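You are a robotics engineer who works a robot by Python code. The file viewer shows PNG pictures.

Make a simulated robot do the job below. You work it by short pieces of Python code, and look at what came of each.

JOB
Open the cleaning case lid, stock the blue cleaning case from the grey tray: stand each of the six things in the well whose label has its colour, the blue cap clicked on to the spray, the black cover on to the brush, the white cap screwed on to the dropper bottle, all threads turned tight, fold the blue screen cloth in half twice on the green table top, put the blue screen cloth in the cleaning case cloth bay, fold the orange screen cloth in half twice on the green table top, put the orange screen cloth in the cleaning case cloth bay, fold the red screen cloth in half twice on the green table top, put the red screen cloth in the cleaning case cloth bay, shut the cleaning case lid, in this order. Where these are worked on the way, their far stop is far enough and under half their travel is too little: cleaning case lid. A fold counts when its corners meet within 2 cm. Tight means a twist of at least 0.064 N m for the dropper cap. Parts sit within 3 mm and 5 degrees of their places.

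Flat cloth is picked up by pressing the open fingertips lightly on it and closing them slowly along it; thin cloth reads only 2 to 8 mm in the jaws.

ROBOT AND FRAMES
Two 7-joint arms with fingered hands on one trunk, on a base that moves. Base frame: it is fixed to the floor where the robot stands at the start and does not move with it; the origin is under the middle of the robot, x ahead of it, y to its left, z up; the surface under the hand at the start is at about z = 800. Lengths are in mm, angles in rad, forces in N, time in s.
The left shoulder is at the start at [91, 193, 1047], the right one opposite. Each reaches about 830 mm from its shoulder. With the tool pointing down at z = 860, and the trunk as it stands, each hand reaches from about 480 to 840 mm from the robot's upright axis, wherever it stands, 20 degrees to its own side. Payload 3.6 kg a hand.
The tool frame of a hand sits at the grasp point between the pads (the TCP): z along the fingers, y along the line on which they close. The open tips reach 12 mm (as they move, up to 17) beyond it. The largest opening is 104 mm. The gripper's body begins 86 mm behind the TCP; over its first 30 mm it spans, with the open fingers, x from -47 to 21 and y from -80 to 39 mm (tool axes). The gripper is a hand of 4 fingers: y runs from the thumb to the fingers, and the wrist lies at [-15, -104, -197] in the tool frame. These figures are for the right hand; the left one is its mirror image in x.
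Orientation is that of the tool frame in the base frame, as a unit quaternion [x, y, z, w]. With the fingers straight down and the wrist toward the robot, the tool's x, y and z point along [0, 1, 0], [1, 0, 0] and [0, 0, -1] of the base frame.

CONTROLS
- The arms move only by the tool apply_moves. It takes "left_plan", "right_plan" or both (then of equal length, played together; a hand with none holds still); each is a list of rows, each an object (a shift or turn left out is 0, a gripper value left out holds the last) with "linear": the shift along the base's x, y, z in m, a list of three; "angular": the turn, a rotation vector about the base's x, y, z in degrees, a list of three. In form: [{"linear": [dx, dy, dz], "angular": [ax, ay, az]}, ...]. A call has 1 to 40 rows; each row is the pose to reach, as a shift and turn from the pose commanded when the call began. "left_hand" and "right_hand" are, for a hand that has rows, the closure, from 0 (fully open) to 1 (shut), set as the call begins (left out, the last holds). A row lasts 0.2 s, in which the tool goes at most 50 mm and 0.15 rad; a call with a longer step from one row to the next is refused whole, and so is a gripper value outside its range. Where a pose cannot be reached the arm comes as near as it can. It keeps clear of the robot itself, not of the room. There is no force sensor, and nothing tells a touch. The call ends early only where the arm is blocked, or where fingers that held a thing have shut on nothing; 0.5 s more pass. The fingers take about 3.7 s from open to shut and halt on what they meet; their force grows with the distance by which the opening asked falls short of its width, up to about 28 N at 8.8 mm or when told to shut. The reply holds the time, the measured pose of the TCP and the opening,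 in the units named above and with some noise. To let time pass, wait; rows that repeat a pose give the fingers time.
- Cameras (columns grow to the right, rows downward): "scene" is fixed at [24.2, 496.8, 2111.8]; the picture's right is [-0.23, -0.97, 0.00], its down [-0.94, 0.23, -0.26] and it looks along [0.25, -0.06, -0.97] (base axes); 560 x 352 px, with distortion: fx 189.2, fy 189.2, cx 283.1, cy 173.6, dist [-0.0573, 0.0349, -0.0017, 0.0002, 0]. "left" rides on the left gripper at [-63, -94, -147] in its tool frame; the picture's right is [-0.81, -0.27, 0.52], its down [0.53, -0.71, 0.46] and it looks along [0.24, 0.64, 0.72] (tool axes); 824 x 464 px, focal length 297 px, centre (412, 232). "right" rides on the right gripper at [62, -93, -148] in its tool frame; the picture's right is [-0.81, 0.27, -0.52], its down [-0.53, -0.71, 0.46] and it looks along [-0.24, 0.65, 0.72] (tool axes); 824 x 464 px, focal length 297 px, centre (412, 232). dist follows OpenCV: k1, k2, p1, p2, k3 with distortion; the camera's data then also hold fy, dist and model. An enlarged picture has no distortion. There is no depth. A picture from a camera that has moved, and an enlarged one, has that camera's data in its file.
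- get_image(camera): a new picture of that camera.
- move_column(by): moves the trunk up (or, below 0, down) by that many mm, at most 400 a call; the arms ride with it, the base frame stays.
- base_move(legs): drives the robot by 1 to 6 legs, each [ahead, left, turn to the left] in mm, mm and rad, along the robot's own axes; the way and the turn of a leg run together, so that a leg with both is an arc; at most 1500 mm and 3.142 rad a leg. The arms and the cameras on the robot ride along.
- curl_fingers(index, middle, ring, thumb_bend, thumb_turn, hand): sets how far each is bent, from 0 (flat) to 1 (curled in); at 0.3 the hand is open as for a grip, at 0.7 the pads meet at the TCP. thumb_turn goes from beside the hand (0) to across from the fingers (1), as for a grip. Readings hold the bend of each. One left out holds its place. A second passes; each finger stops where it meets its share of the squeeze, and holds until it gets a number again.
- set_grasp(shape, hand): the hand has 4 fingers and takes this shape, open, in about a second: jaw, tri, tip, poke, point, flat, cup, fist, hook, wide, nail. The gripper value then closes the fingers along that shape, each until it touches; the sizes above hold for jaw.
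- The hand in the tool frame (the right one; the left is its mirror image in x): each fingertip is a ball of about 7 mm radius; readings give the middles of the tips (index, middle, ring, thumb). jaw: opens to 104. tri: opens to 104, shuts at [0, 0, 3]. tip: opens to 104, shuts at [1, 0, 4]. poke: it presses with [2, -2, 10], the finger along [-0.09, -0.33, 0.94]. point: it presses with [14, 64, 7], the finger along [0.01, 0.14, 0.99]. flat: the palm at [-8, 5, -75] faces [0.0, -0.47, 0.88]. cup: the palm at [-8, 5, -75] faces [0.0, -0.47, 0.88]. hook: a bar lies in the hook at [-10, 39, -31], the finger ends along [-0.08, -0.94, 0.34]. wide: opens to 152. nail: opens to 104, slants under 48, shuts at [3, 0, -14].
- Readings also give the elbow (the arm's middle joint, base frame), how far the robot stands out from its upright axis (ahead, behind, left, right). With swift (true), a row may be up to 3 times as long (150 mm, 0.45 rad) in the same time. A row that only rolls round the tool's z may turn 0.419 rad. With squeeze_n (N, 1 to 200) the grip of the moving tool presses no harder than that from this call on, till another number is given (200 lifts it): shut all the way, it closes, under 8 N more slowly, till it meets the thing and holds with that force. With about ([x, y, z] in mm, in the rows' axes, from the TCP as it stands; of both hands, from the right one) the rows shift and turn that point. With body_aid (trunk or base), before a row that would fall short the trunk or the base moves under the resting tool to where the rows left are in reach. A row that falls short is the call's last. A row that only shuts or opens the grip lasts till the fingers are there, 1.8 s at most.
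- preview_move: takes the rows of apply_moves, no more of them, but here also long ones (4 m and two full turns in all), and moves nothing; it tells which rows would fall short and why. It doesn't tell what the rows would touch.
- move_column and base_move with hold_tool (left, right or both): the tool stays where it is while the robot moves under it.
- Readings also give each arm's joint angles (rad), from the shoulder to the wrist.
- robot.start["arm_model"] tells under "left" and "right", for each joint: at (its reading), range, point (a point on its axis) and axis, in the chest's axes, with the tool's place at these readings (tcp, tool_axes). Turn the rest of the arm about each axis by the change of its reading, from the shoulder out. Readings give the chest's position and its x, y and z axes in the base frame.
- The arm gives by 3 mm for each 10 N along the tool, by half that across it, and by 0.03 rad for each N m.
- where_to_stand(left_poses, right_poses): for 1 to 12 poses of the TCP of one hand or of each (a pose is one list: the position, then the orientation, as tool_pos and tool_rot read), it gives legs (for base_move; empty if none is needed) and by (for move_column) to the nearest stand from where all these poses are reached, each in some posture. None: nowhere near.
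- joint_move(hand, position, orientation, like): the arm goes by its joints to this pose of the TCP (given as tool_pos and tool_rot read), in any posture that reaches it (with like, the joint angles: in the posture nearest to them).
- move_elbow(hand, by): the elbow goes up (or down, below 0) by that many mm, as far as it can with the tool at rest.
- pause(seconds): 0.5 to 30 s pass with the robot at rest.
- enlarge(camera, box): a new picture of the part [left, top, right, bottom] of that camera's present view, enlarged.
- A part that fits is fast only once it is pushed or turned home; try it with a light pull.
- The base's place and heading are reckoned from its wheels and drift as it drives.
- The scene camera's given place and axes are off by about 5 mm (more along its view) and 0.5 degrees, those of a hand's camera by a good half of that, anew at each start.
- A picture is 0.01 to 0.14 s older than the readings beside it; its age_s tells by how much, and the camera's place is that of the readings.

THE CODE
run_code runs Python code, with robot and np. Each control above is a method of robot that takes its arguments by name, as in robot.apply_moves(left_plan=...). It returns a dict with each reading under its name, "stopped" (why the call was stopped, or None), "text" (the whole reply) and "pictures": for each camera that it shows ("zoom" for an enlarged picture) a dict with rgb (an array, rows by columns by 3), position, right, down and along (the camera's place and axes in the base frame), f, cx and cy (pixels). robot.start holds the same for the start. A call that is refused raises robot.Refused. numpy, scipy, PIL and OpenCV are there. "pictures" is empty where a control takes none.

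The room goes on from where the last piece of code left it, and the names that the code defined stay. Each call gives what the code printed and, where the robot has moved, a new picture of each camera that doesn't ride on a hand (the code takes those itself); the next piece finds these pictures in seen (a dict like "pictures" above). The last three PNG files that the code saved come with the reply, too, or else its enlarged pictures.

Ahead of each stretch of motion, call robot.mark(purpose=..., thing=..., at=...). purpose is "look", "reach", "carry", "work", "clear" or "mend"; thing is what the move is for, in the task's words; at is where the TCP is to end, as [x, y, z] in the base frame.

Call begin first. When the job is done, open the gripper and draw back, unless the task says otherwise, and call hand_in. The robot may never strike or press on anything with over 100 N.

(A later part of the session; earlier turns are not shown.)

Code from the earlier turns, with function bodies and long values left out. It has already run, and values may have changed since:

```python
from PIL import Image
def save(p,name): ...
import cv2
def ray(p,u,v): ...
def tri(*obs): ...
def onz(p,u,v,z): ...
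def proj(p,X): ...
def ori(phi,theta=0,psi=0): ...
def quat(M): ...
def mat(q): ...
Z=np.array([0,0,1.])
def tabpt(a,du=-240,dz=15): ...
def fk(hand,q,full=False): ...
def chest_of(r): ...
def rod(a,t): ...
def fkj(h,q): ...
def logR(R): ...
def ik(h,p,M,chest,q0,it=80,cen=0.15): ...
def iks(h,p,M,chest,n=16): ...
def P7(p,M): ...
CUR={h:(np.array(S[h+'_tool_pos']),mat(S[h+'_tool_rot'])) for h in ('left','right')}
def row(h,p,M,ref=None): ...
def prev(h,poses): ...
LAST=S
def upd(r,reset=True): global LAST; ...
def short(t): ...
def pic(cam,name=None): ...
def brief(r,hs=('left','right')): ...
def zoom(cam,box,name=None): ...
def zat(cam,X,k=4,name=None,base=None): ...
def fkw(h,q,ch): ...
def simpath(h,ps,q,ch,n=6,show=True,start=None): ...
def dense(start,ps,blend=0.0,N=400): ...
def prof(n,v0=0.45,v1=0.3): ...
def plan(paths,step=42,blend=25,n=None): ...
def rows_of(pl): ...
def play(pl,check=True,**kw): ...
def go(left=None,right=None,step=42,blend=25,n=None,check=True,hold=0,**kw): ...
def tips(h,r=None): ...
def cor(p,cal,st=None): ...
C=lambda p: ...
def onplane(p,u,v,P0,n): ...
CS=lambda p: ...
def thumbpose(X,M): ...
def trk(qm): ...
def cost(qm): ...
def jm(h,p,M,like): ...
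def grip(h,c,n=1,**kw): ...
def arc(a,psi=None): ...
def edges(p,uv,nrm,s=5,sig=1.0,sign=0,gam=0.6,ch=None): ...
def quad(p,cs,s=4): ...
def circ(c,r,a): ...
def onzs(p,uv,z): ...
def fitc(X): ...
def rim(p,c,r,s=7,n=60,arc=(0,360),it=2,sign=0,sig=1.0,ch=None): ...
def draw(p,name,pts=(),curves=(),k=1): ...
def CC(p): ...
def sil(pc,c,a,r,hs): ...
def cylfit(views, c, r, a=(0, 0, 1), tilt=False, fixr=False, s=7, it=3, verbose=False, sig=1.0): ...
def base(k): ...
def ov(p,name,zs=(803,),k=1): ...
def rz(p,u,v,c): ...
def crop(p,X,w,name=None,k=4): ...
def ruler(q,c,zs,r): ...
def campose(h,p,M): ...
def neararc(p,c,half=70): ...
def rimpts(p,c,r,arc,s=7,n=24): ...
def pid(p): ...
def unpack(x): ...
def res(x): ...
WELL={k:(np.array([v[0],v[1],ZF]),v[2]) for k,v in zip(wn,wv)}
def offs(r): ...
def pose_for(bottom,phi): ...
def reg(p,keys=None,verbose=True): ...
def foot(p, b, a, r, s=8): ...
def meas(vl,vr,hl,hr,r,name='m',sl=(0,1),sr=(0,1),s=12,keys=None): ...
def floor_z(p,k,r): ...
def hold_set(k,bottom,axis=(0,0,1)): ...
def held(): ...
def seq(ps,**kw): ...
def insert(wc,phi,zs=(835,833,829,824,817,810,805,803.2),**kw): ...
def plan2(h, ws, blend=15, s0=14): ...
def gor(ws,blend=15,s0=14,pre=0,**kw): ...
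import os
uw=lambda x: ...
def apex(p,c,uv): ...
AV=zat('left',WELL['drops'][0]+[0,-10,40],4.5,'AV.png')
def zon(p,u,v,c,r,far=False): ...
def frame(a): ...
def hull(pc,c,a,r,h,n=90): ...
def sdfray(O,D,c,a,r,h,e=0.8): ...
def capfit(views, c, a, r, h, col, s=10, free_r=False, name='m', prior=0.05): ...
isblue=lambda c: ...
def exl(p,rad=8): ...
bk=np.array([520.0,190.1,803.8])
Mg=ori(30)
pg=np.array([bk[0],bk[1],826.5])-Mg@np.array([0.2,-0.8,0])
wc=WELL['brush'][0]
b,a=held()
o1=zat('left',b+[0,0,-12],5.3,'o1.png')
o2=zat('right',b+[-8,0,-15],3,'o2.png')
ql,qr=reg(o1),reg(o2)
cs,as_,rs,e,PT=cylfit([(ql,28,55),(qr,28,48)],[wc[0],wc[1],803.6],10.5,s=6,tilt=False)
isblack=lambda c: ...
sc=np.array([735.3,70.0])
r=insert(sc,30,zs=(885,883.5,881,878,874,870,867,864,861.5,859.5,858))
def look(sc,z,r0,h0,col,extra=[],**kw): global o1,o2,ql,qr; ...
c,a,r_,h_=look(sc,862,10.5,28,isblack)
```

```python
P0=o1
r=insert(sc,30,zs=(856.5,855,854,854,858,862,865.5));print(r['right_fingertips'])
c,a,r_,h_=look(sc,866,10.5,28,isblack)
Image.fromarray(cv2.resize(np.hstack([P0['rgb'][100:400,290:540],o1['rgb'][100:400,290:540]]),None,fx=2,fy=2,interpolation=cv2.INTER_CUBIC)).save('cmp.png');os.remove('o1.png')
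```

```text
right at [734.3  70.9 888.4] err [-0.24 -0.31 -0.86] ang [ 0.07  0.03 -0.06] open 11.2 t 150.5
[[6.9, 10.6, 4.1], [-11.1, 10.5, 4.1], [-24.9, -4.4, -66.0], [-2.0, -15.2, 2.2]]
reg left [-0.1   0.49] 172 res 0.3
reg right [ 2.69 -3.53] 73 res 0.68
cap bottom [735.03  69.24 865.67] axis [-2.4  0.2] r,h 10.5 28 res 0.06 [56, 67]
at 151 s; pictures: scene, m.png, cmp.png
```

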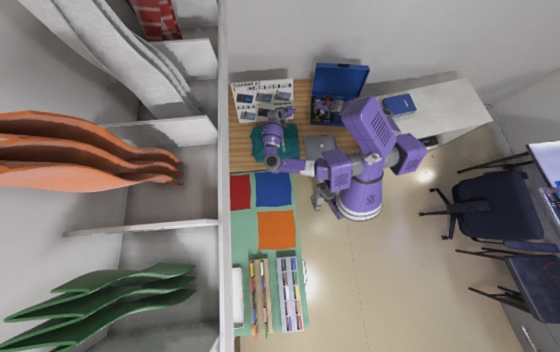

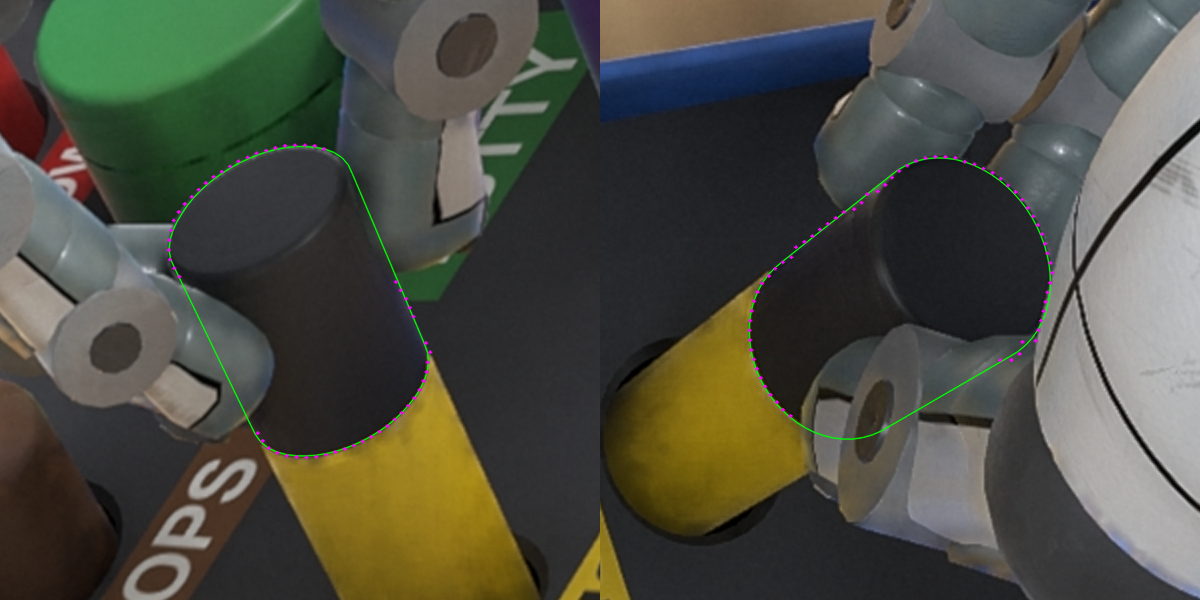

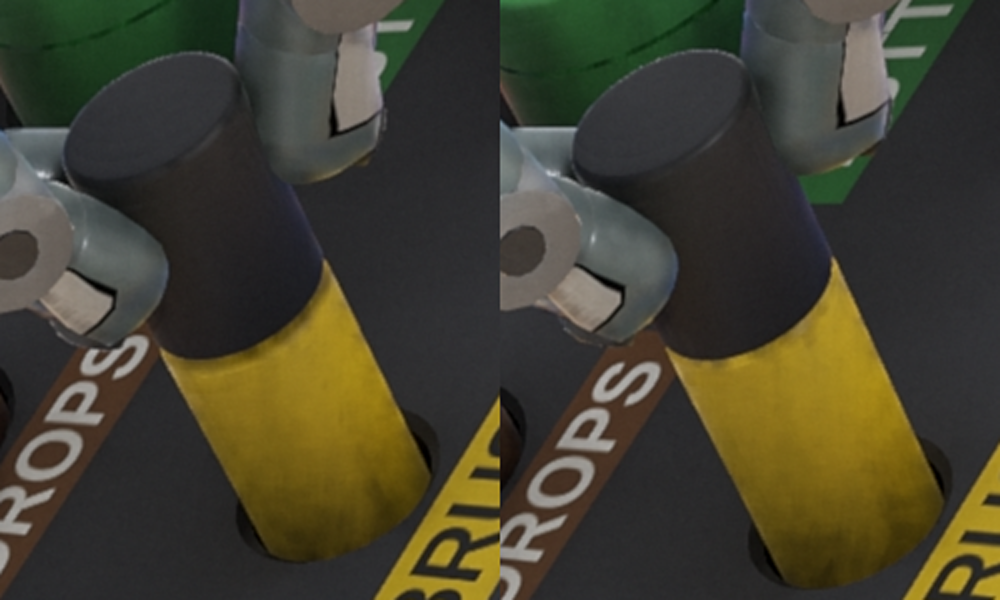

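```python
r=insert(sc+[0.6,0.2],30,zs=(863,860.8))
p,M=CUR['right']
robot.mark(purpose='clear',thing='black cover',at=(p+[0,0,40]).tolist())
r=play({'right':[(p,M)]},right_hand=0.61)
wk=np.array([501.6,97.7,803.8]);Mg=ori(60)
robot.mark(purpose='reach',thing='white cap',at=[wk[0],wk[1],824])
r=gor([(p+[0,0,40],M,22),((630,82,918),ori(45),40),((wk[0]+3,wk[1],872),Mg,16),((wk[0],wk[1],856),Mg,8)],blend=14)
k2=zat('right',wk+[0,0,15],4,'k2.png');k3=zat('left',wk+[0,0,15],5,'k3.png')
iswhite=lambda c:c.min()>70 and c.max()-c.min()<22
c,a,r_,h_=capfit([(k2,[]),(k3,exl(k3,10))],wk,Z,12.6,25,iswhite,s=12,free_r=True,prior=3)
for phi in (85,80,75,-35,-45,-55): print(phi,short(prev('right',[((700,60,930),ori(60)),((804.3,48.3,880),ori(30)),((804.3,48.3,880),ori(phi))])),short(prev('right',[((804.3,48.3,910),ori(phi))])))
```

```text
right at [735.4  71.  884.5] err [ 0.26 -0.41 -0.06] ang [-0.08 -0.01 -0.06] open 11.2 t 151.2
right at [735.2  71.  884. ] err [ 0.06 -0.41 -0.56] ang [-0.08 -0.01 -0.06] open 41.1 t 152.8
right at [501.1  97.3 856.1] err [-0.5 -0.4  0.1] ang [-0.03 -0.11 -0.16] open 41.1 t 155.2
cap bottom [501.92  98.23 803.57] axis [0. 0.] r,h 12.47 25.7 res 0.09 [90, 53]
85 OK OK
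80 OK OK
75 OK OK
-35 OK OK
-45 OK OK
-55 OK OK
at 155 s; pictures: scene, k2.png, k3.png, m.png
```

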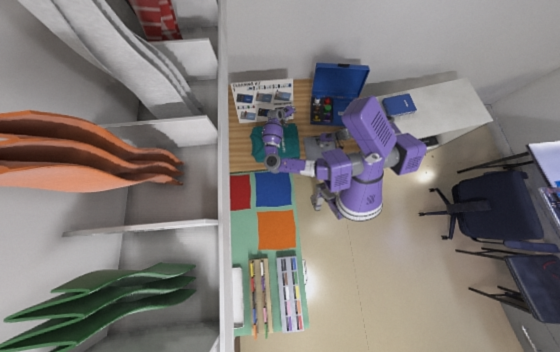

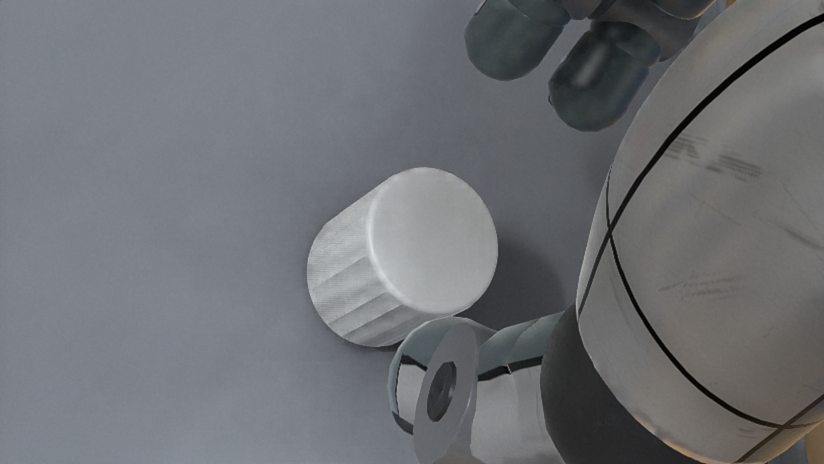

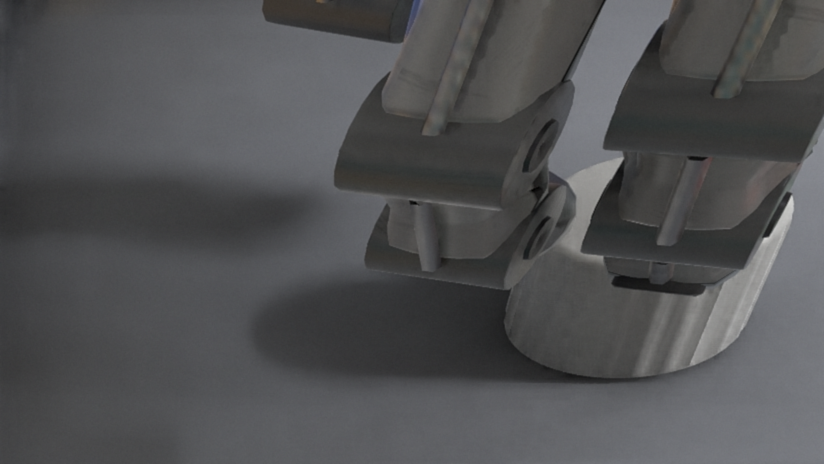

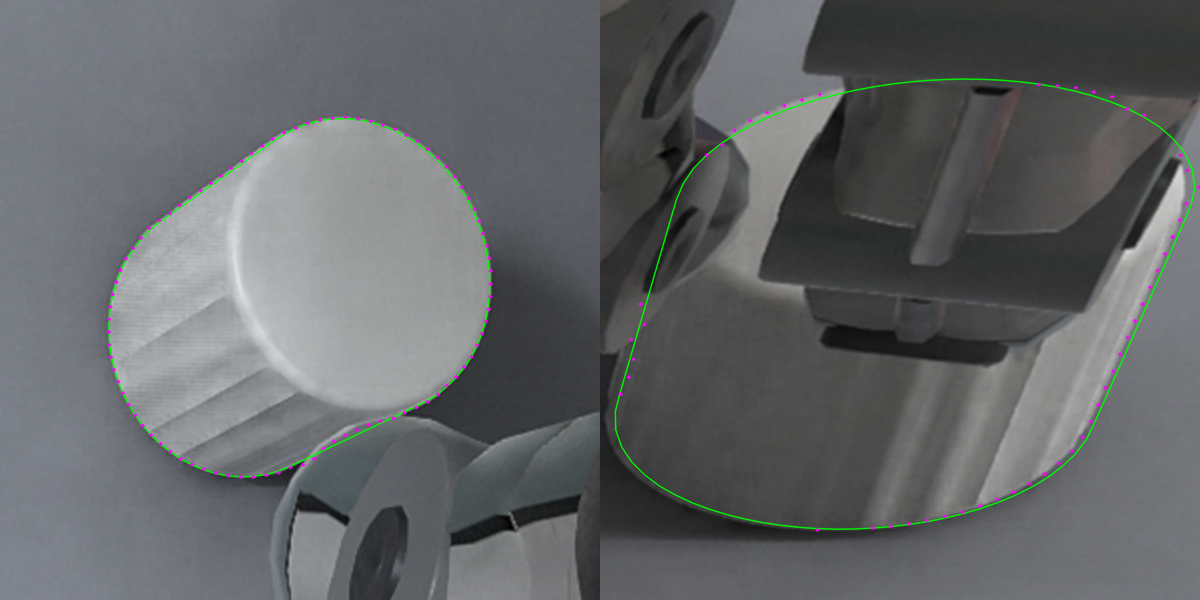

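```python
wk=np.array([501.8,98.1,803.8])
Mg=ori(60);pg=np.array([wk[0],wk[1],823.0])-Mg@np.array([0.2,-1.3,0])
r=gor([(pg+[0,0,20],Mg,16),(pg,Mg,6)],blend=4)
r=grip('right',1.0,squeeze_n=16)
assert 8<r['right_opening']<28
hold_set('wcap',wk);wc=WELL['drops'][0]
robot.mark(purpose='carry',thing='white cap',at=[wc[0],wc[1],880])
r=gor([(*pose_for([wk[0]+4,wk[1],840],60),30),(*pose_for([600,80,912],58),42),(*pose_for([wc[0]-2,wc[1],912],50),15),(*pose_for([wc[0],wc[1],883],50),6)],blend=10)
print(r['right_fingertips'])
b,a=held()
o1=zat('left',b+[0,0,-12],5.3,'o1.png');o2=zat('right',b+[-12,0,-15],3,'o2.png')
ql,qr=reg(o1),reg(o2)
iswhite=lambda c:c.min()>110 and c.max()-c.min()<25
c,a,r_,h_=capfit([(ql,exl(ql,10)),(qr,exl(qr,9)[1:])],b,a,12.6,25.3,iswhite,s=12)
cs,as_,rs,e,PT=cylfit([(ql,28,42),(qr,28,42)],[wc[0],wc[1],803.6],15.5,s=6,tilt=False);print('dropper',cs,rs,e)
```

```text
right at [502.5  98.9 823. ] err [-0.12 -0.23  0.  ] ang [-0.11  0.03 -0.16] open 41.1 t 156.3
right open 17.9 tips [[9.2, 16.6, 5.0], [-10.4, 15.2, 4.0], [-25.5, -6.6, -59.8], [-0.1, -15.9, 2.6]] pos [502.4, 98.9, 822.7] t 158.0 
right at [805.3  48.7 902.2] err [ 0.04 -0.51  0.  ] ang [-0.07  0.15 -0.13] open 17.2 t 161.0
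[[8.5, 15.2, 4.6], [-10.4, 15.2, 4.0], [-25.0, -3.8, -65.7], [-0.1, -15.9, 2.6]]
reg left [-0.13  0.23] 125 res 0.32
reg right [ 2.78 -3.98] 53 res 0.28
cap bottom [805.21  48.67 883.16] axis [-0.3  3. ] r,h 12.6 25.3 res 0.1 [53, 70]
dropper [804.17  48.13 803.6 ] 15.465636718069417 0.04612924487497416
at 161 s; pictures: scene, o1.png, o2.png, m.png
```

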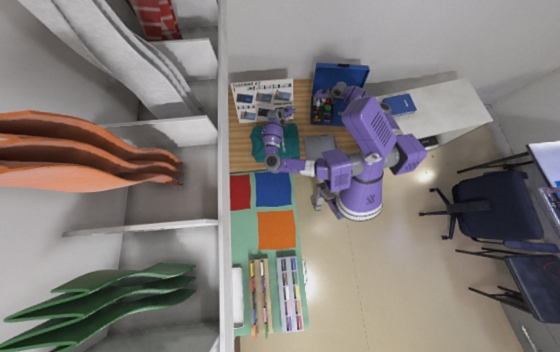

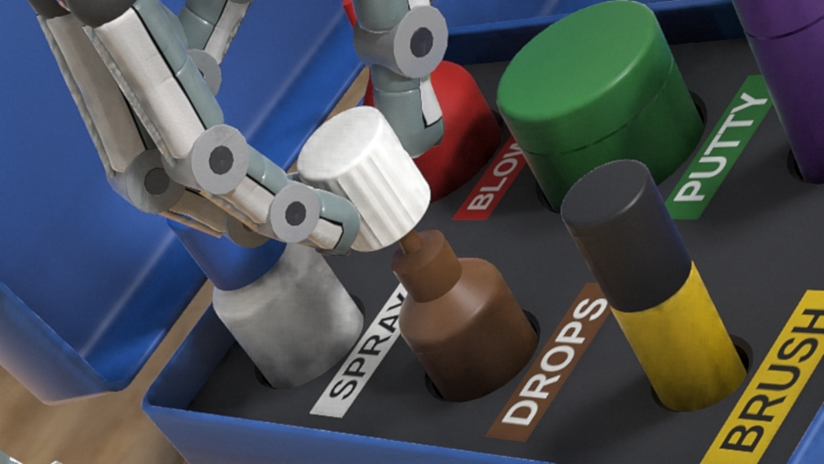

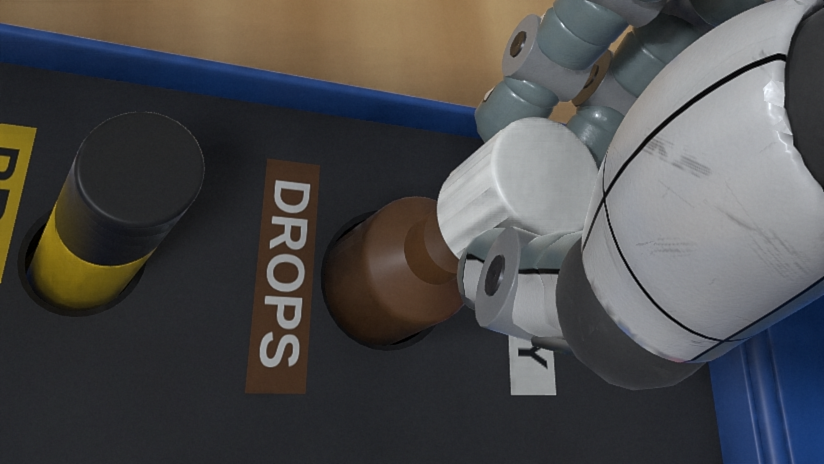

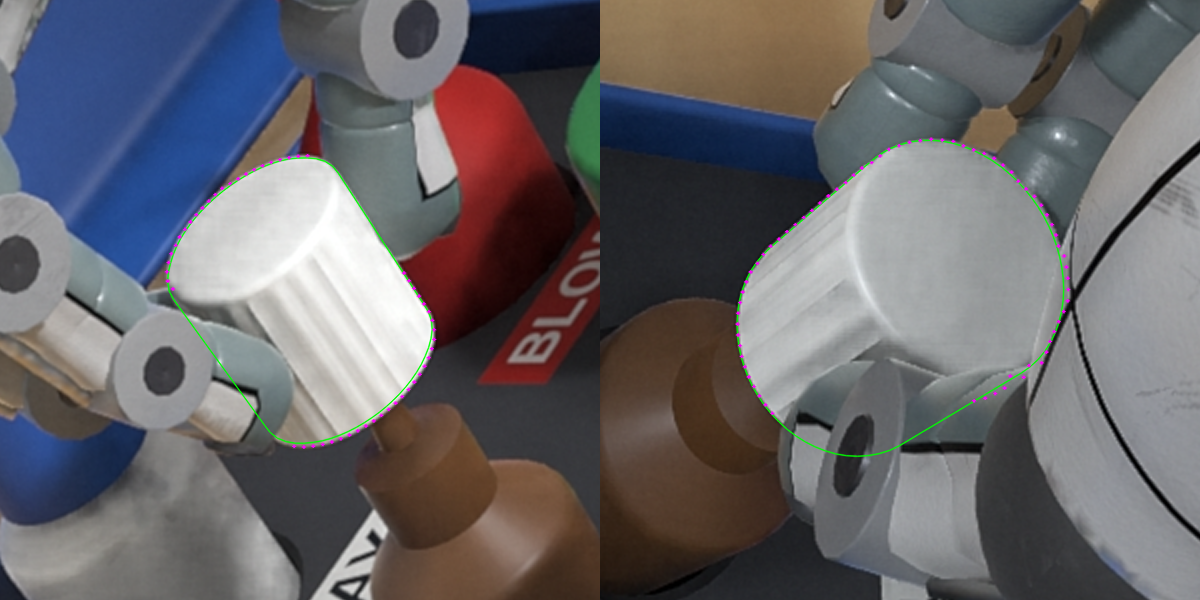

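```python
hold_set('wcap',c,a);sc=np.array([804.2,48.15])
robot.mark(purpose='work',thing='screw the white cap on to the dropper bottle',at=pose_for([*sc,856],80)[0].tolist())
ps=[pose_for([*sc,z],ph) for z,ph in [(882.5,55),(881,62),(879,69),(877,76),(874,80),(871,80),(868,80),(865,80),(862.5,80),(861,80)]]
r=seq(ps);print(r['right_fingertips'])
c,a,r_,h_=look(sc,862,12.6,25.3,iswhite)
Image.fromarray(o2['rgb']).save('o2.png')
```

```text
right at [804.2  48.  881.3] err [-0.37  0.19  1.26] ang [-0.01  0.31 -0.09] open 17.4 t 163.3
[[8.5, 15.2, 4.6], [-10.4, 15.2, 4.0], [-25.0, -3.8, -65.7], [-1.3, -16.1, 1.3]]
reg left [-0.21  0.48] 140 res 0.27
reg right [ 2.02 -4.03] 61 res 0.49
cap bottom [803.77  48.44 862.45] axis [1.  1.2] r,h 12.6 25.3 res 0.13 [60, 70]
at 163 s; pictures: scene, o1.png, m.png, o2.png
```

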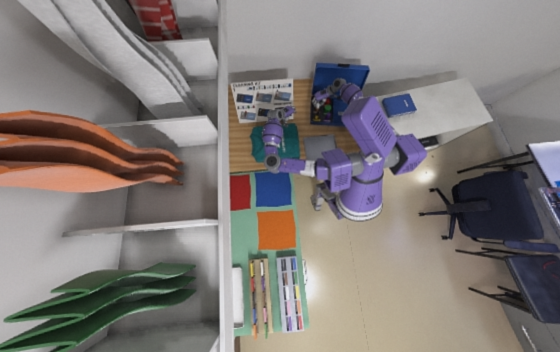

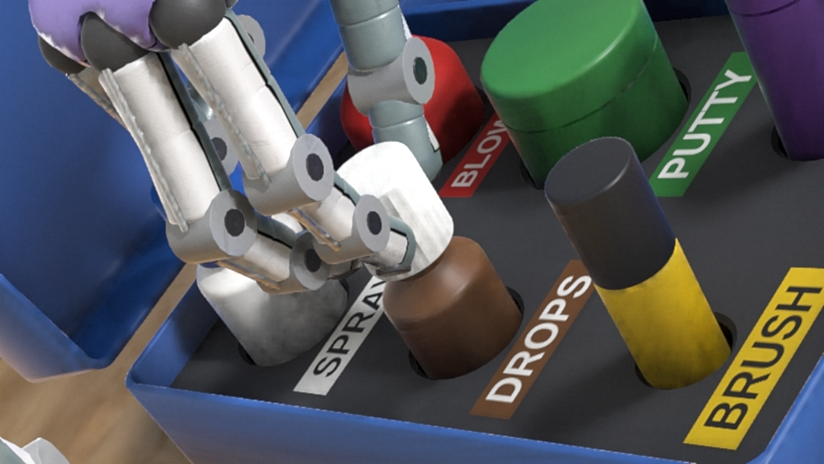

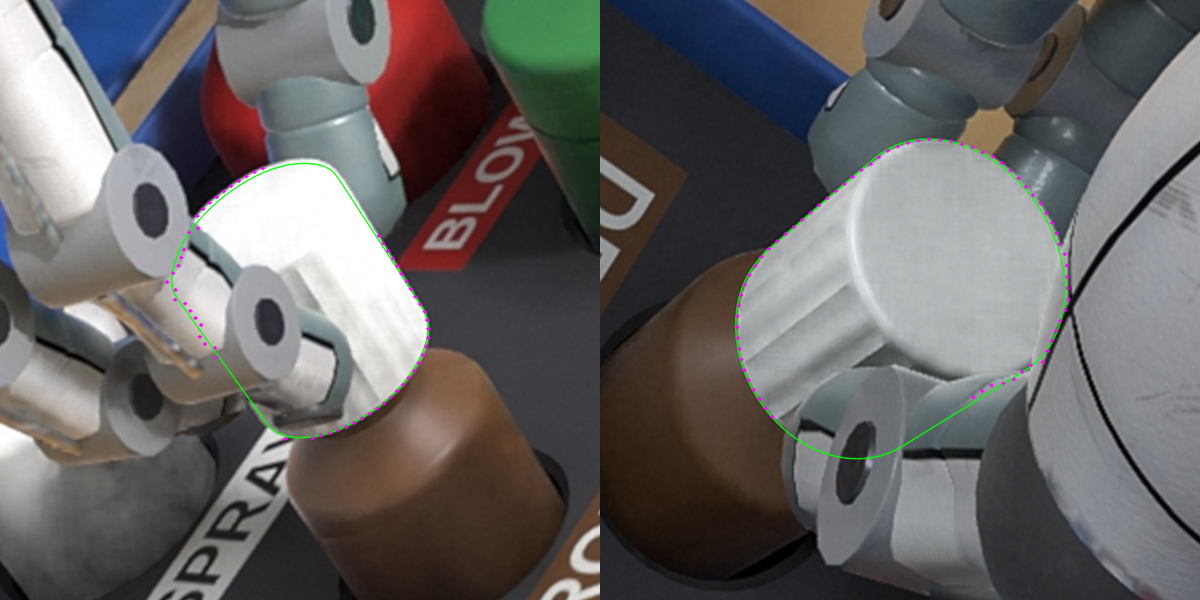

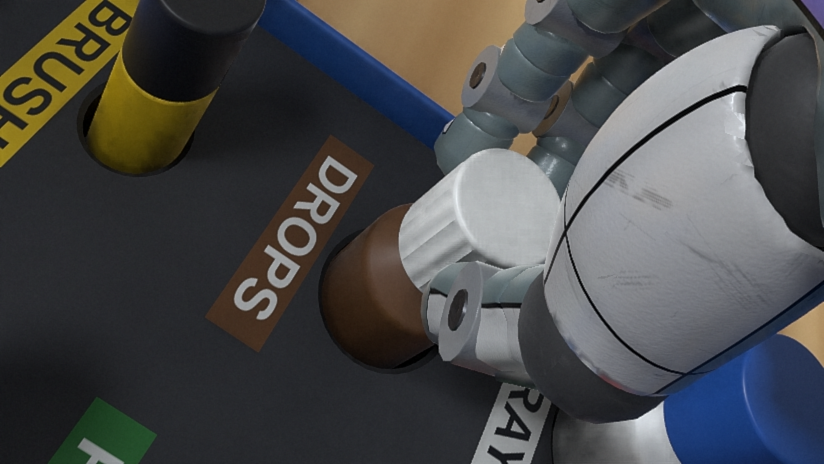

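```python
CAPZ=[(0,c[2])];RIB=[o2]
def stroke(ph0,ph1,z0,z1,off=(0,0),**kw):
    n=int(np.ceil(abs(ph1-ph0)/8.0))+1;f=prof(n,0.5,0.5)[0]
    return seq([pose_for([sc[0]+off[0],sc[1]+off[1],z0+(z1-z0)*s],ph0+(ph1-ph0)*s) for s in f],**kw)
r=stroke(80,-45,859.5,858.0);print(r['right_fingertips']);brief(r,['right'])
c,a,r_,h_=look(sc,861,12.6,25.3,iswhite);CAPZ.append((125,c[2]));RIB.append(o2)
Image.fromarray(o2['rgb']).save('o2.png')
```

```text
right at [803.4  48.9 880. ] err [-0.31  0.86  2.96] ang [ 0.21 -0.2  -0.18] open 16.4 t 167.2
[[9.0, 13.9, 4.0], [-7.5, 14.9, 4.0], [-25.0, -3.8, -65.7], [-0.4, -16.7, 2.7]]
t 167.2 stopped None
right [803.4, 48.9, 880.0] [0.924, 0.381, 0.027, 0.009] open 16.4 q [1.716, -0.178, -1.438, 0.791, 0.546, -1.588, 1.791] elbow [523.0, -108.0, 1105.0]
reg left [-0.42  1.09] 135 res 0.25
reg right [ 4.66 -3.7 ] 96 res 0.48
cap bottom [804.24  49.06 861.67] axis [-0.6  1.1] r,h 12.6 25.3 res 0.14 [48, 63]
at 167 s; pictures: scene, o1.png, m.png, o2.png
```

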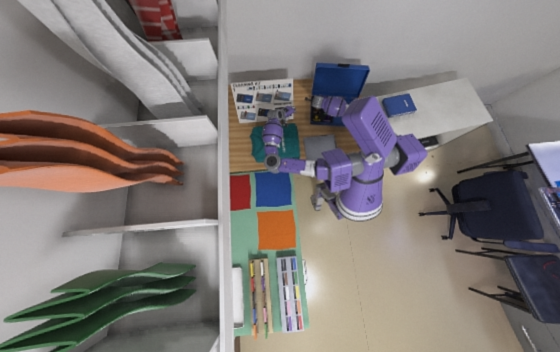

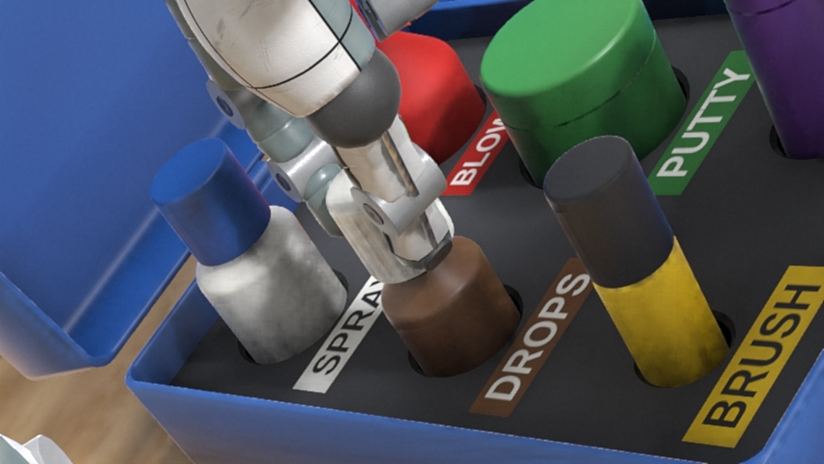

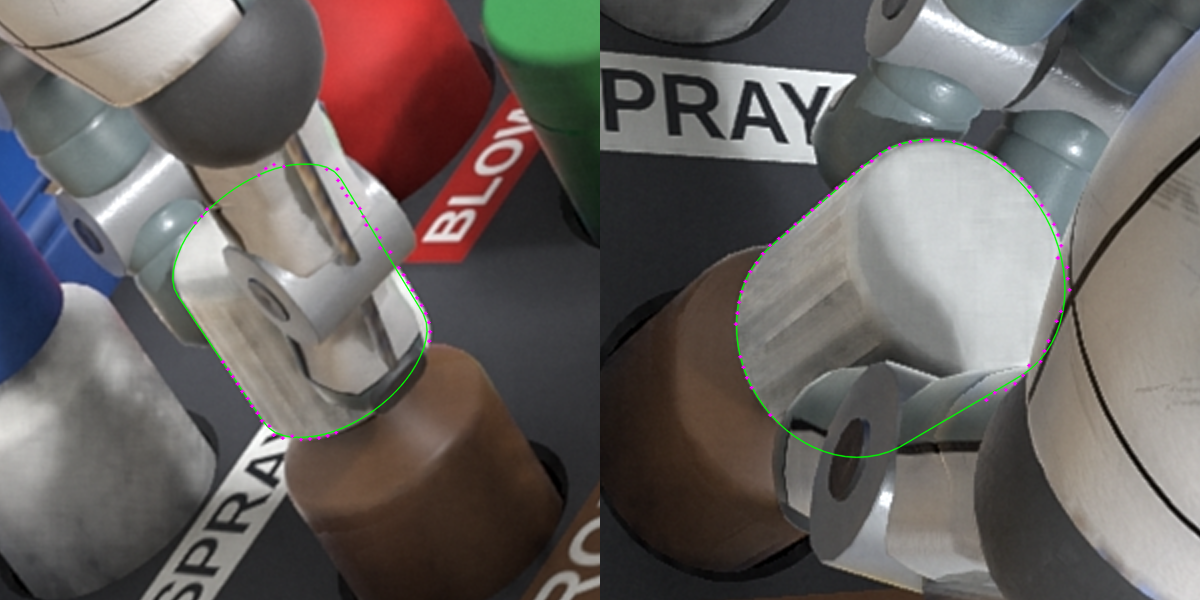

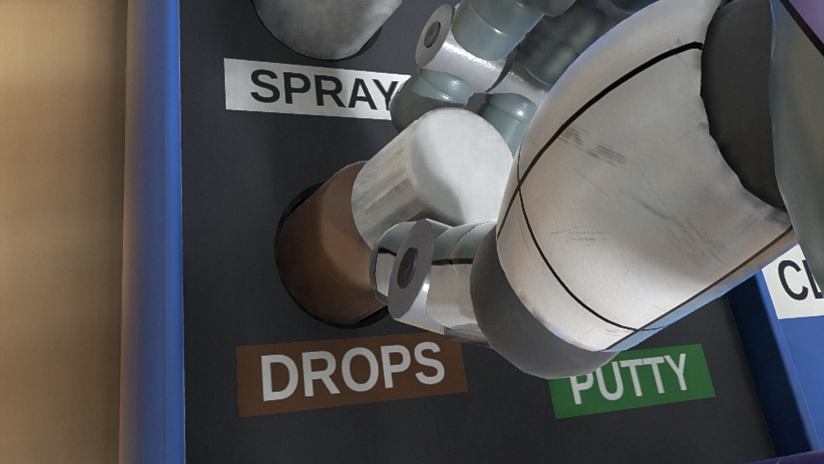

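```python
def regrip(zc,ph0,ph1=84,sq=16):
    p=np.array([sc[0],sc[1],zc+18.5]);cur=CUR['right']
    n=int(np.ceil((ph1-ph0)/17.));f=prof(n,0.5,0.5)[0]
    r=play({'right':[cur]},right_hand=0.645,check=False)
    r=play({'right':[(p,ori(ph0+3))]+[(p,ori(ph0+3+(ph1-ph0-3)*s)) for s in f]})
    r=grip('right',1.0,squeeze_n=sq)
    hold_set('wcap',[sc[0],sc[1],zc]);return r
def capz():
    o=zat('left',[sc[0],sc[1],860],6,'o1.png');return o
r=regrip(861.3,-45)
c,a,r_,h_=look(sc,861,12.6,25.3,iswhite);zc=c[2]
r=stroke(84,-50,861.3-2.8,861.3-4.0);print(r['right_fingertips'])
c,a,r_,h_=look(sc,860,12.6,25.3,iswhite);CAPZ.append((259,c[2]));RIB.append(o2)
Image.fromarray(o2['rgb']).save('o2.png')
```

```text
right at [803.7  48.2 876.7] err [-0.01  0.16 -0.34] ang [ 0.18  0.17 -0.18] open 36.4 t 168.6
right at [803.3  48.7 879.6] err [-0.9   0.55 -0.2 ] ang [0.13 0.34 0.16] open 36.7 t 171.0
right open 17.4 tips [[8.5, 16.2, 4.5], [-10.5, 16.1, 3.7], [-25.4, -7.6, -60.7], [0.6, -15.7, 2.5]] pos [803.7, 48.3, 879.4] t 172.7 
reg left [-0.27  0.82] 143 res 0.27
reg right [ 2.26 -3.88] 64 res 0.47
cap bottom [804.31  49.15 862.08] axis [0.1 1. ] r,h 12.6 25.3 res 0.11 [48, 63]
right at [804.3  48.1 877.8] err [ 0.1  -0.05  2.  ] ang [ 0.37 -0.35 -0.27] open 17.7 t 176.8
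[[7.4, 14.9, 3.6], [-9.6, 16.6, 2.4], [-25.3, -3.7, -65.8], [-1.2, -15.8, 3.0]]
reg left [-0.53  0.79] 138 res 0.29
reg right [ 4.13 -4.33] 96 res 0.55
cap bottom [804.77  46.38 860.17] axis [-0.3 -2.6] r,h 12.6 25.3 res 0.13 [51, 51]
at 177 s; pictures: scene, o1.png, m.png, o2.png
```

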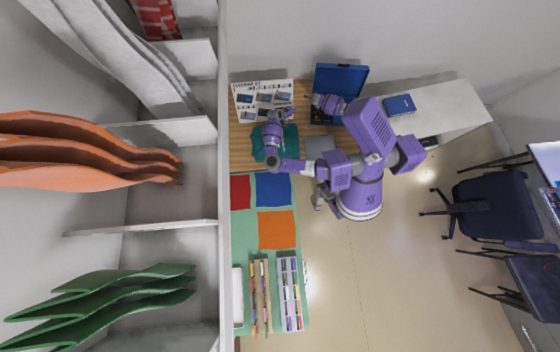

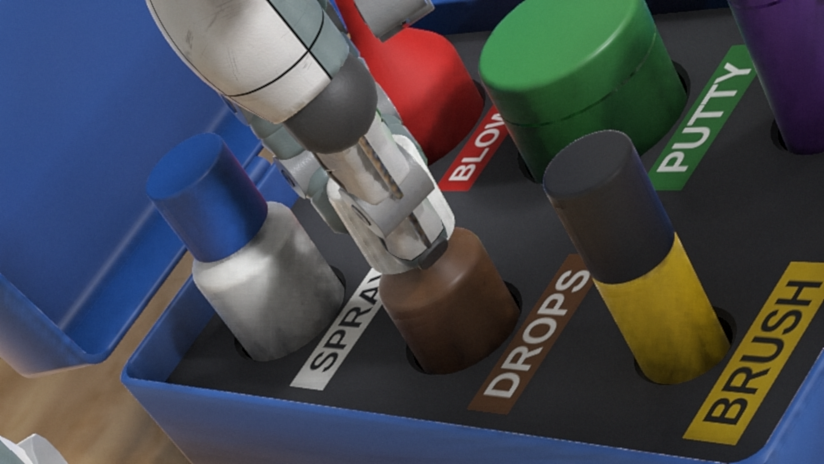

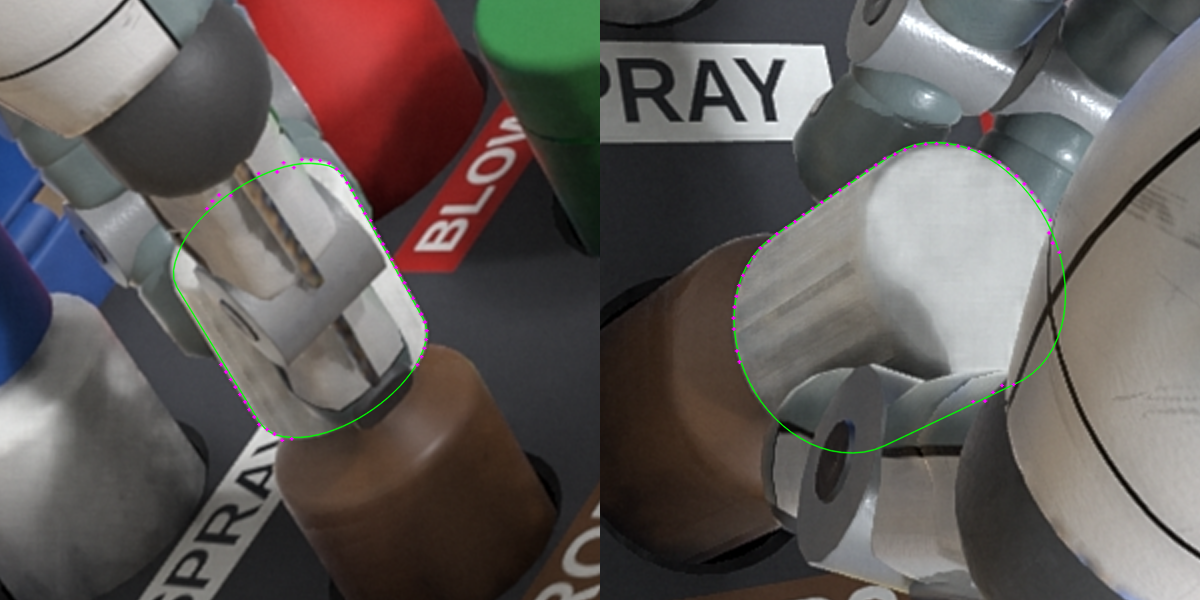

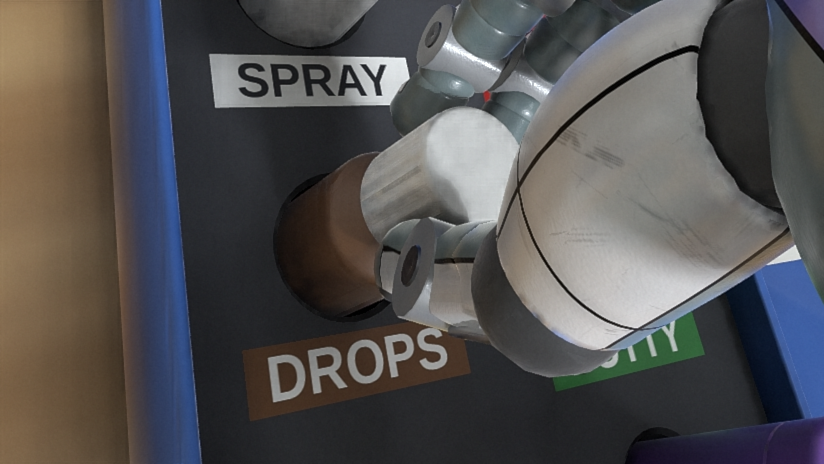

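```python
qa_=reg(AV);dc=np.array([804.2,48.15,0])
print('neck r',rz(qa_,382,276,dc),rz(qa_,440,279,dc),'neck bottom',zon(qa_,422,304,dc,8.8),'neck top',zon(qa_,411,281,dc,8.8),'tip',rz(qa_,388,240,dc))
def cycle(zc,ph0,press=2.8,dz=1.15,off=(0,0),ph2=-50,sq=16):
    regrip(zc,ph0,sq=sq);z0=LAST['right_tool_pos'][2]
    c,a,r_,h_=look(sc,zc,12.6,25.3,iswhite);A=o2
    r=stroke(84,ph2,zc-press,zc-press-dz,off);print(r['right_fingertips'],'TCP sank',round(z0-r['right_tool_pos'][2],2))
    c2,a,r_,h_=look(sc,zc-1,12.6,25.3,iswhite);RIB.append((A,o2));print('cap z',round(c[2],2),'->',round(c2[2],2))
    Image.fromarray(cv2.resize(np.hstack([A['rgb'][80:330,300:560],o2['rgb'][80:330,300:560]]),None,fx=2.2,fy=2.2,interpolation=cv2.INTER_CUBIC)).save('cmp.png')
cycle(860.2,-50)
```

```text
reg left [-0.1   0.42] 145 res 0.23
neck r (7.2, 870.4) (7.4, 857.2) neck bottom 858.8 neck top 868.2 tip (0.3, 879.7)
right at [804.1  47.4 875.7] err [-0.1  -0.75 -0.1 ] ang [ 0.4  -0.1  -0.23] open 36.9 t 178.3
right at [803.4  47.4 878.5] err [-0.8  -0.75 -0.2 ] ang [-0.09  0.46 -0.19] open 37.2 t 180.8
right open 16.6 tips [[8.9, 15.2, 3.7], [-8.3, 15.8, 3.8], [-24.4, -7.3, -60.4], [0.5, -16.8, 2.9]] pos [803.7, 47.6, 878.3] t 182.5 
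reg left [-0.6   0.96] 144 res 0.26
reg right [ 2.49 -3.85] 64 res 0.39
cap bottom [804.18  47.95 861.03] axis [-0.1  0.8] r,h 12.6 25.3 res 0.12 [44, 67]
right at [804.7  48.5 876.6] err [0.5  0.35 1.85] ang [ 0.26 -0.39 -0.01] open 16.6 t 186.6
[[8.9, 15.2, 3.7], [-7.6, 14.8, 4.1], [-25.5, -4.0, -65.4], [1.0, -16.6, 3.3]] TCP sank 1.7
reg left [-0.56  1.02] 136 res 0.26
reg right [ 4.46 -4.51] 93 res 0.61
cap bottom [805.26  47.27 858.66] axis [ 0.2 -1.6] r,h 12.6 25.3 res 0.09 [52, 48]
cap z 861.03 -> 858.66
at 187 s; pictures: scene, o1.png, m.png, cmp.png
```

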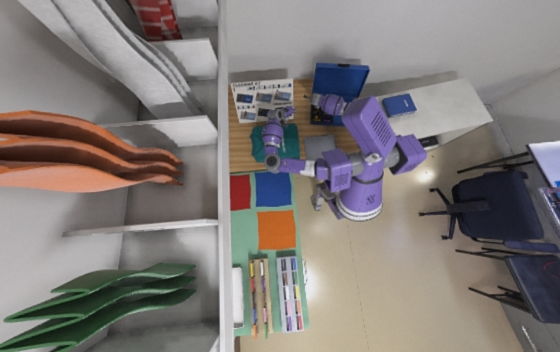

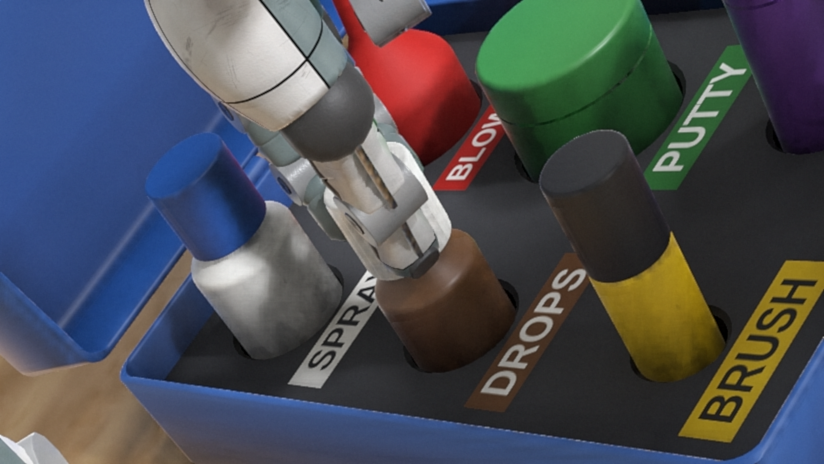

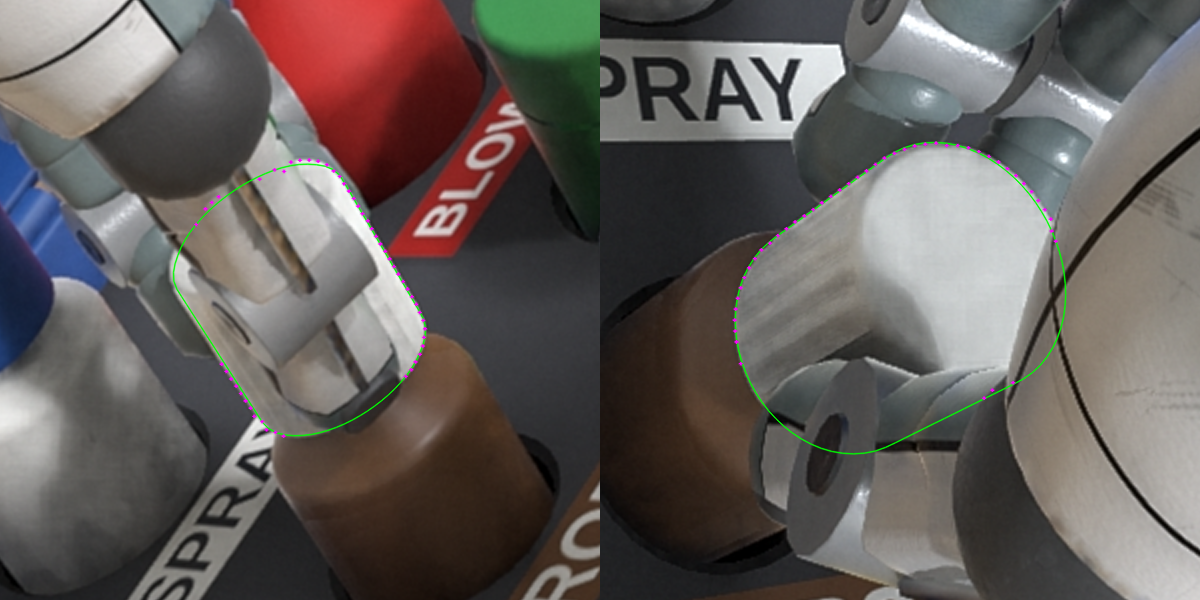

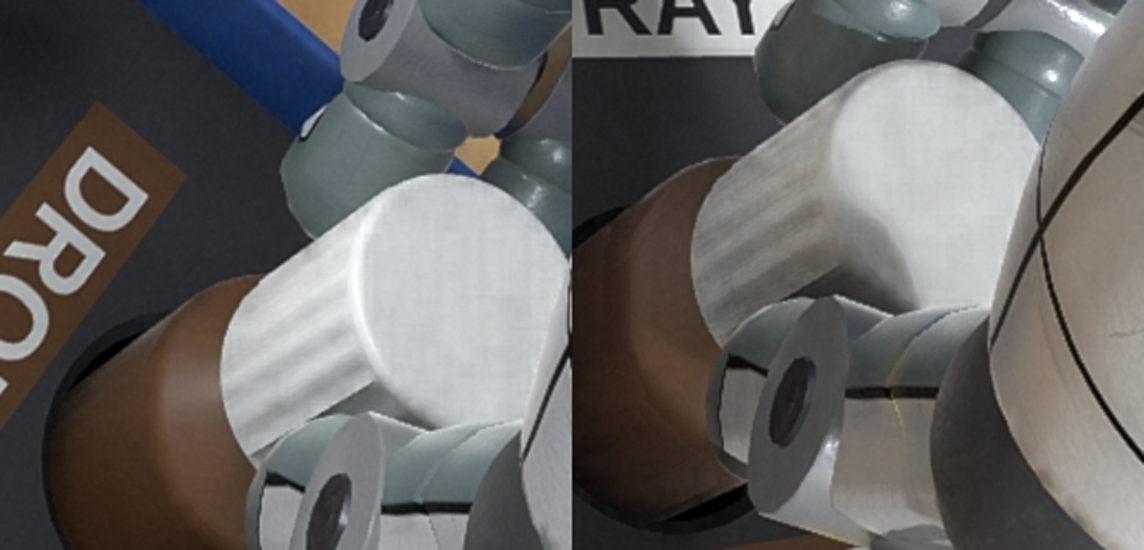

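```python
cycle(859.0,-50,press=3.2)
```

```text
right at [803.8  48.1 874.2] err [-0.4  -0.05 -0.55] ang [ 0.25 -0.03 -0.01] open 36.9 t 188.0
right at [803.9  48.2 877.6] err [-0.3   0.05  0.1 ] ang [0.01 0.11 0.16] open 37.2 t 190.4
right open 17.4 tips [[9.3, 14.2, 3.7], [-8.8, 15.7, 3.6], [-25.1, -6.1, -61.3], [-0.4, -17.0, 3.1]] pos [804.1, 48.1, 877.3] t 192.1 
reg left [-0.32  1.03] 144 res 0.26
reg right [ 2.09 -3.71] 60 res 0.39
cap bottom [805.07  47.78 859.99] axis [-0.1 -0.5] r,h 12.6 25.3 res 0.12 [48, 65]
right at [804.8  48.3 875.3] err [0.6  0.15 2.15] ang [ 0.19 -0.18  0.24] open 18.2 t 196.1
[[8.7, 14.9, 2.7], [-9.2, 14.1, 3.0], [-25.2, -3.9, -65.8], [0.7, -16.6, 1.2]] TCP sank 2.0
reg left [-0.6   1.21] 137 res 0.28
reg right [ 3.89 -4.27] 92 res 0.51
cap bottom [804.85  46.9  857.82] axis [-1.  -1.5] r,h 12.6 25.3 res 0.09 [55, 48]
cap z 859.99 -> 857.82
at 196 s; pictures: scene, o1.png, m.png, cmp.png
```

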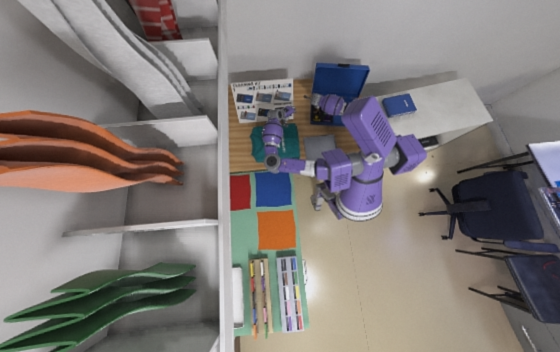

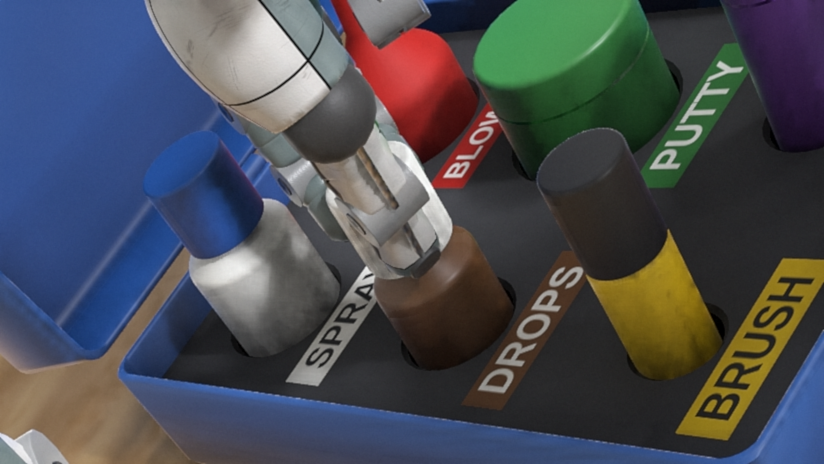

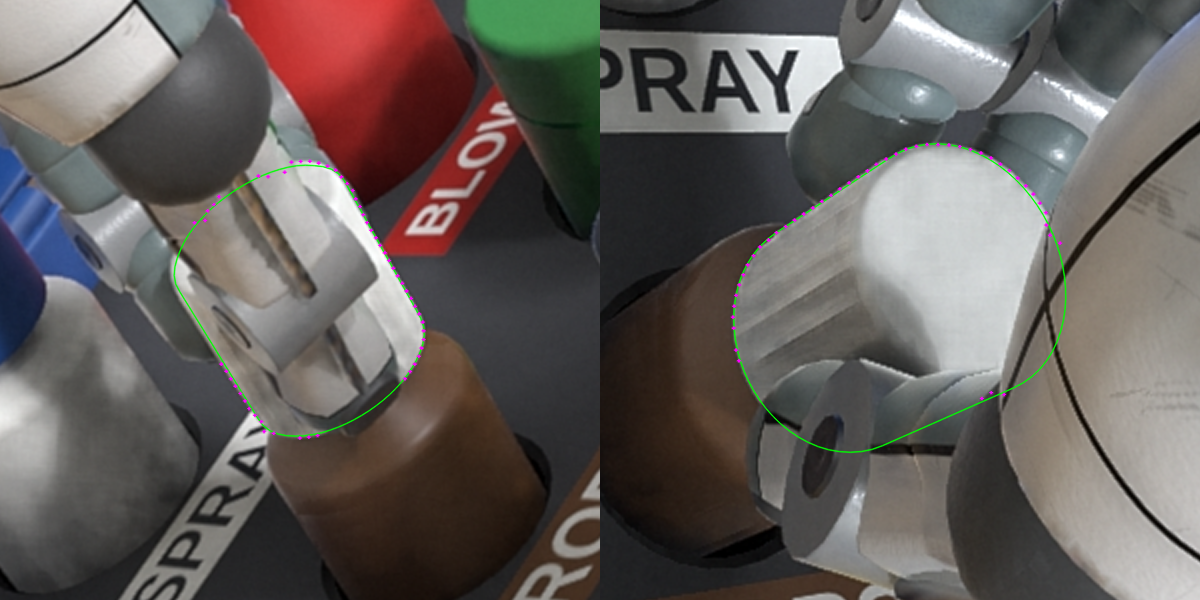

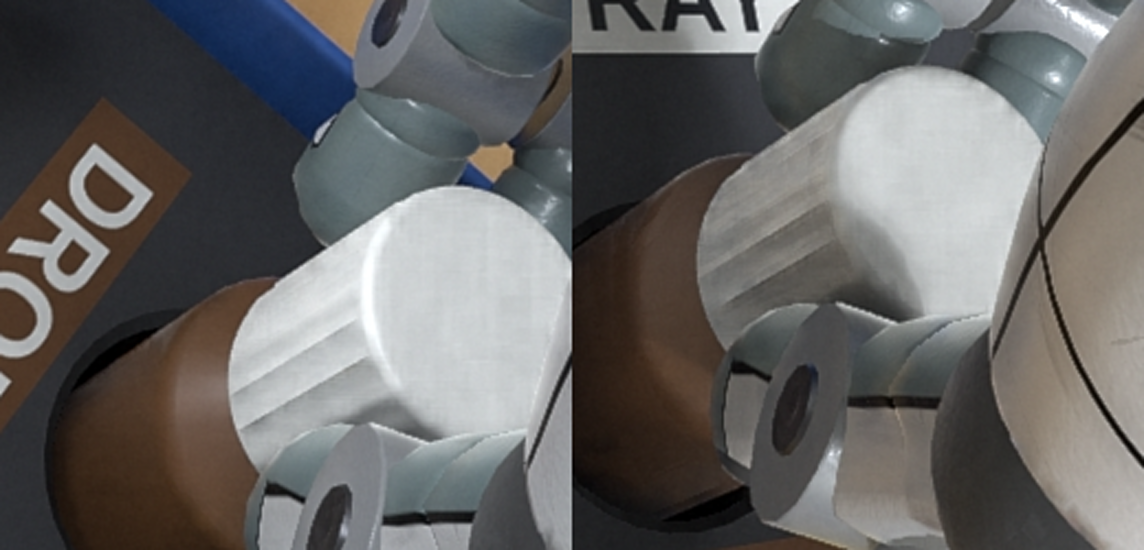

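```python
cycle(858.0,-50,press=3.5)
```

```text
right at [803.7  48.1 873.1] err [-0.5  -0.05 -0.05] ang [ 0.18  0.19 -0.27] open 38.7 t 197.6
right at [803.4  47.7 876. ] err [-0.8  -0.45 -0.5 ] ang [ 0.    0.   -0.07] open 38.7 t 200.1
right open 18.7 tips [[7.7, 13.1, 4.2], [-10.1, 16.2, 2.4], [-25.4, -7.2, -59.0], [0.0, -17.9, 3.1]] pos [803.8, 48.0, 876.2] t 202.2 
reg left [-0.21  1.1 ] 144 res 0.26
reg right [ 2.49 -3.84] 58 res 0.38
cap bottom [805.43  47.16 858.95] axis [ 0.7 -0.6] r,h 12.6 25.3 res 0.08 [37, 60]
right at [805.2  48.1 874.7] err [ 1.   -0.05  2.85] ang [ 0.62 -0.02  0.24] open 16.9 t 206.2
[[10.1, 12.7, 4.0], [-9.4, 14.8, 2.6], [-25.3, -4.3, -65.4], [-0.2, -17.1, 3.4]] TCP sank 1.5
reg left [-0.48  1.33] 136 res 0.25
reg right [ 4.38 -3.44] 91 res 0.68
cap bottom [804.12  46.84 857.63] axis [-0.7 -1.1] r,h 12.6 25.3 res 0.12 [52, 50]
cap z 858.95 -> 857.63
at 206 s; pictures: scene, o1.png, m.png, cmp.png
```

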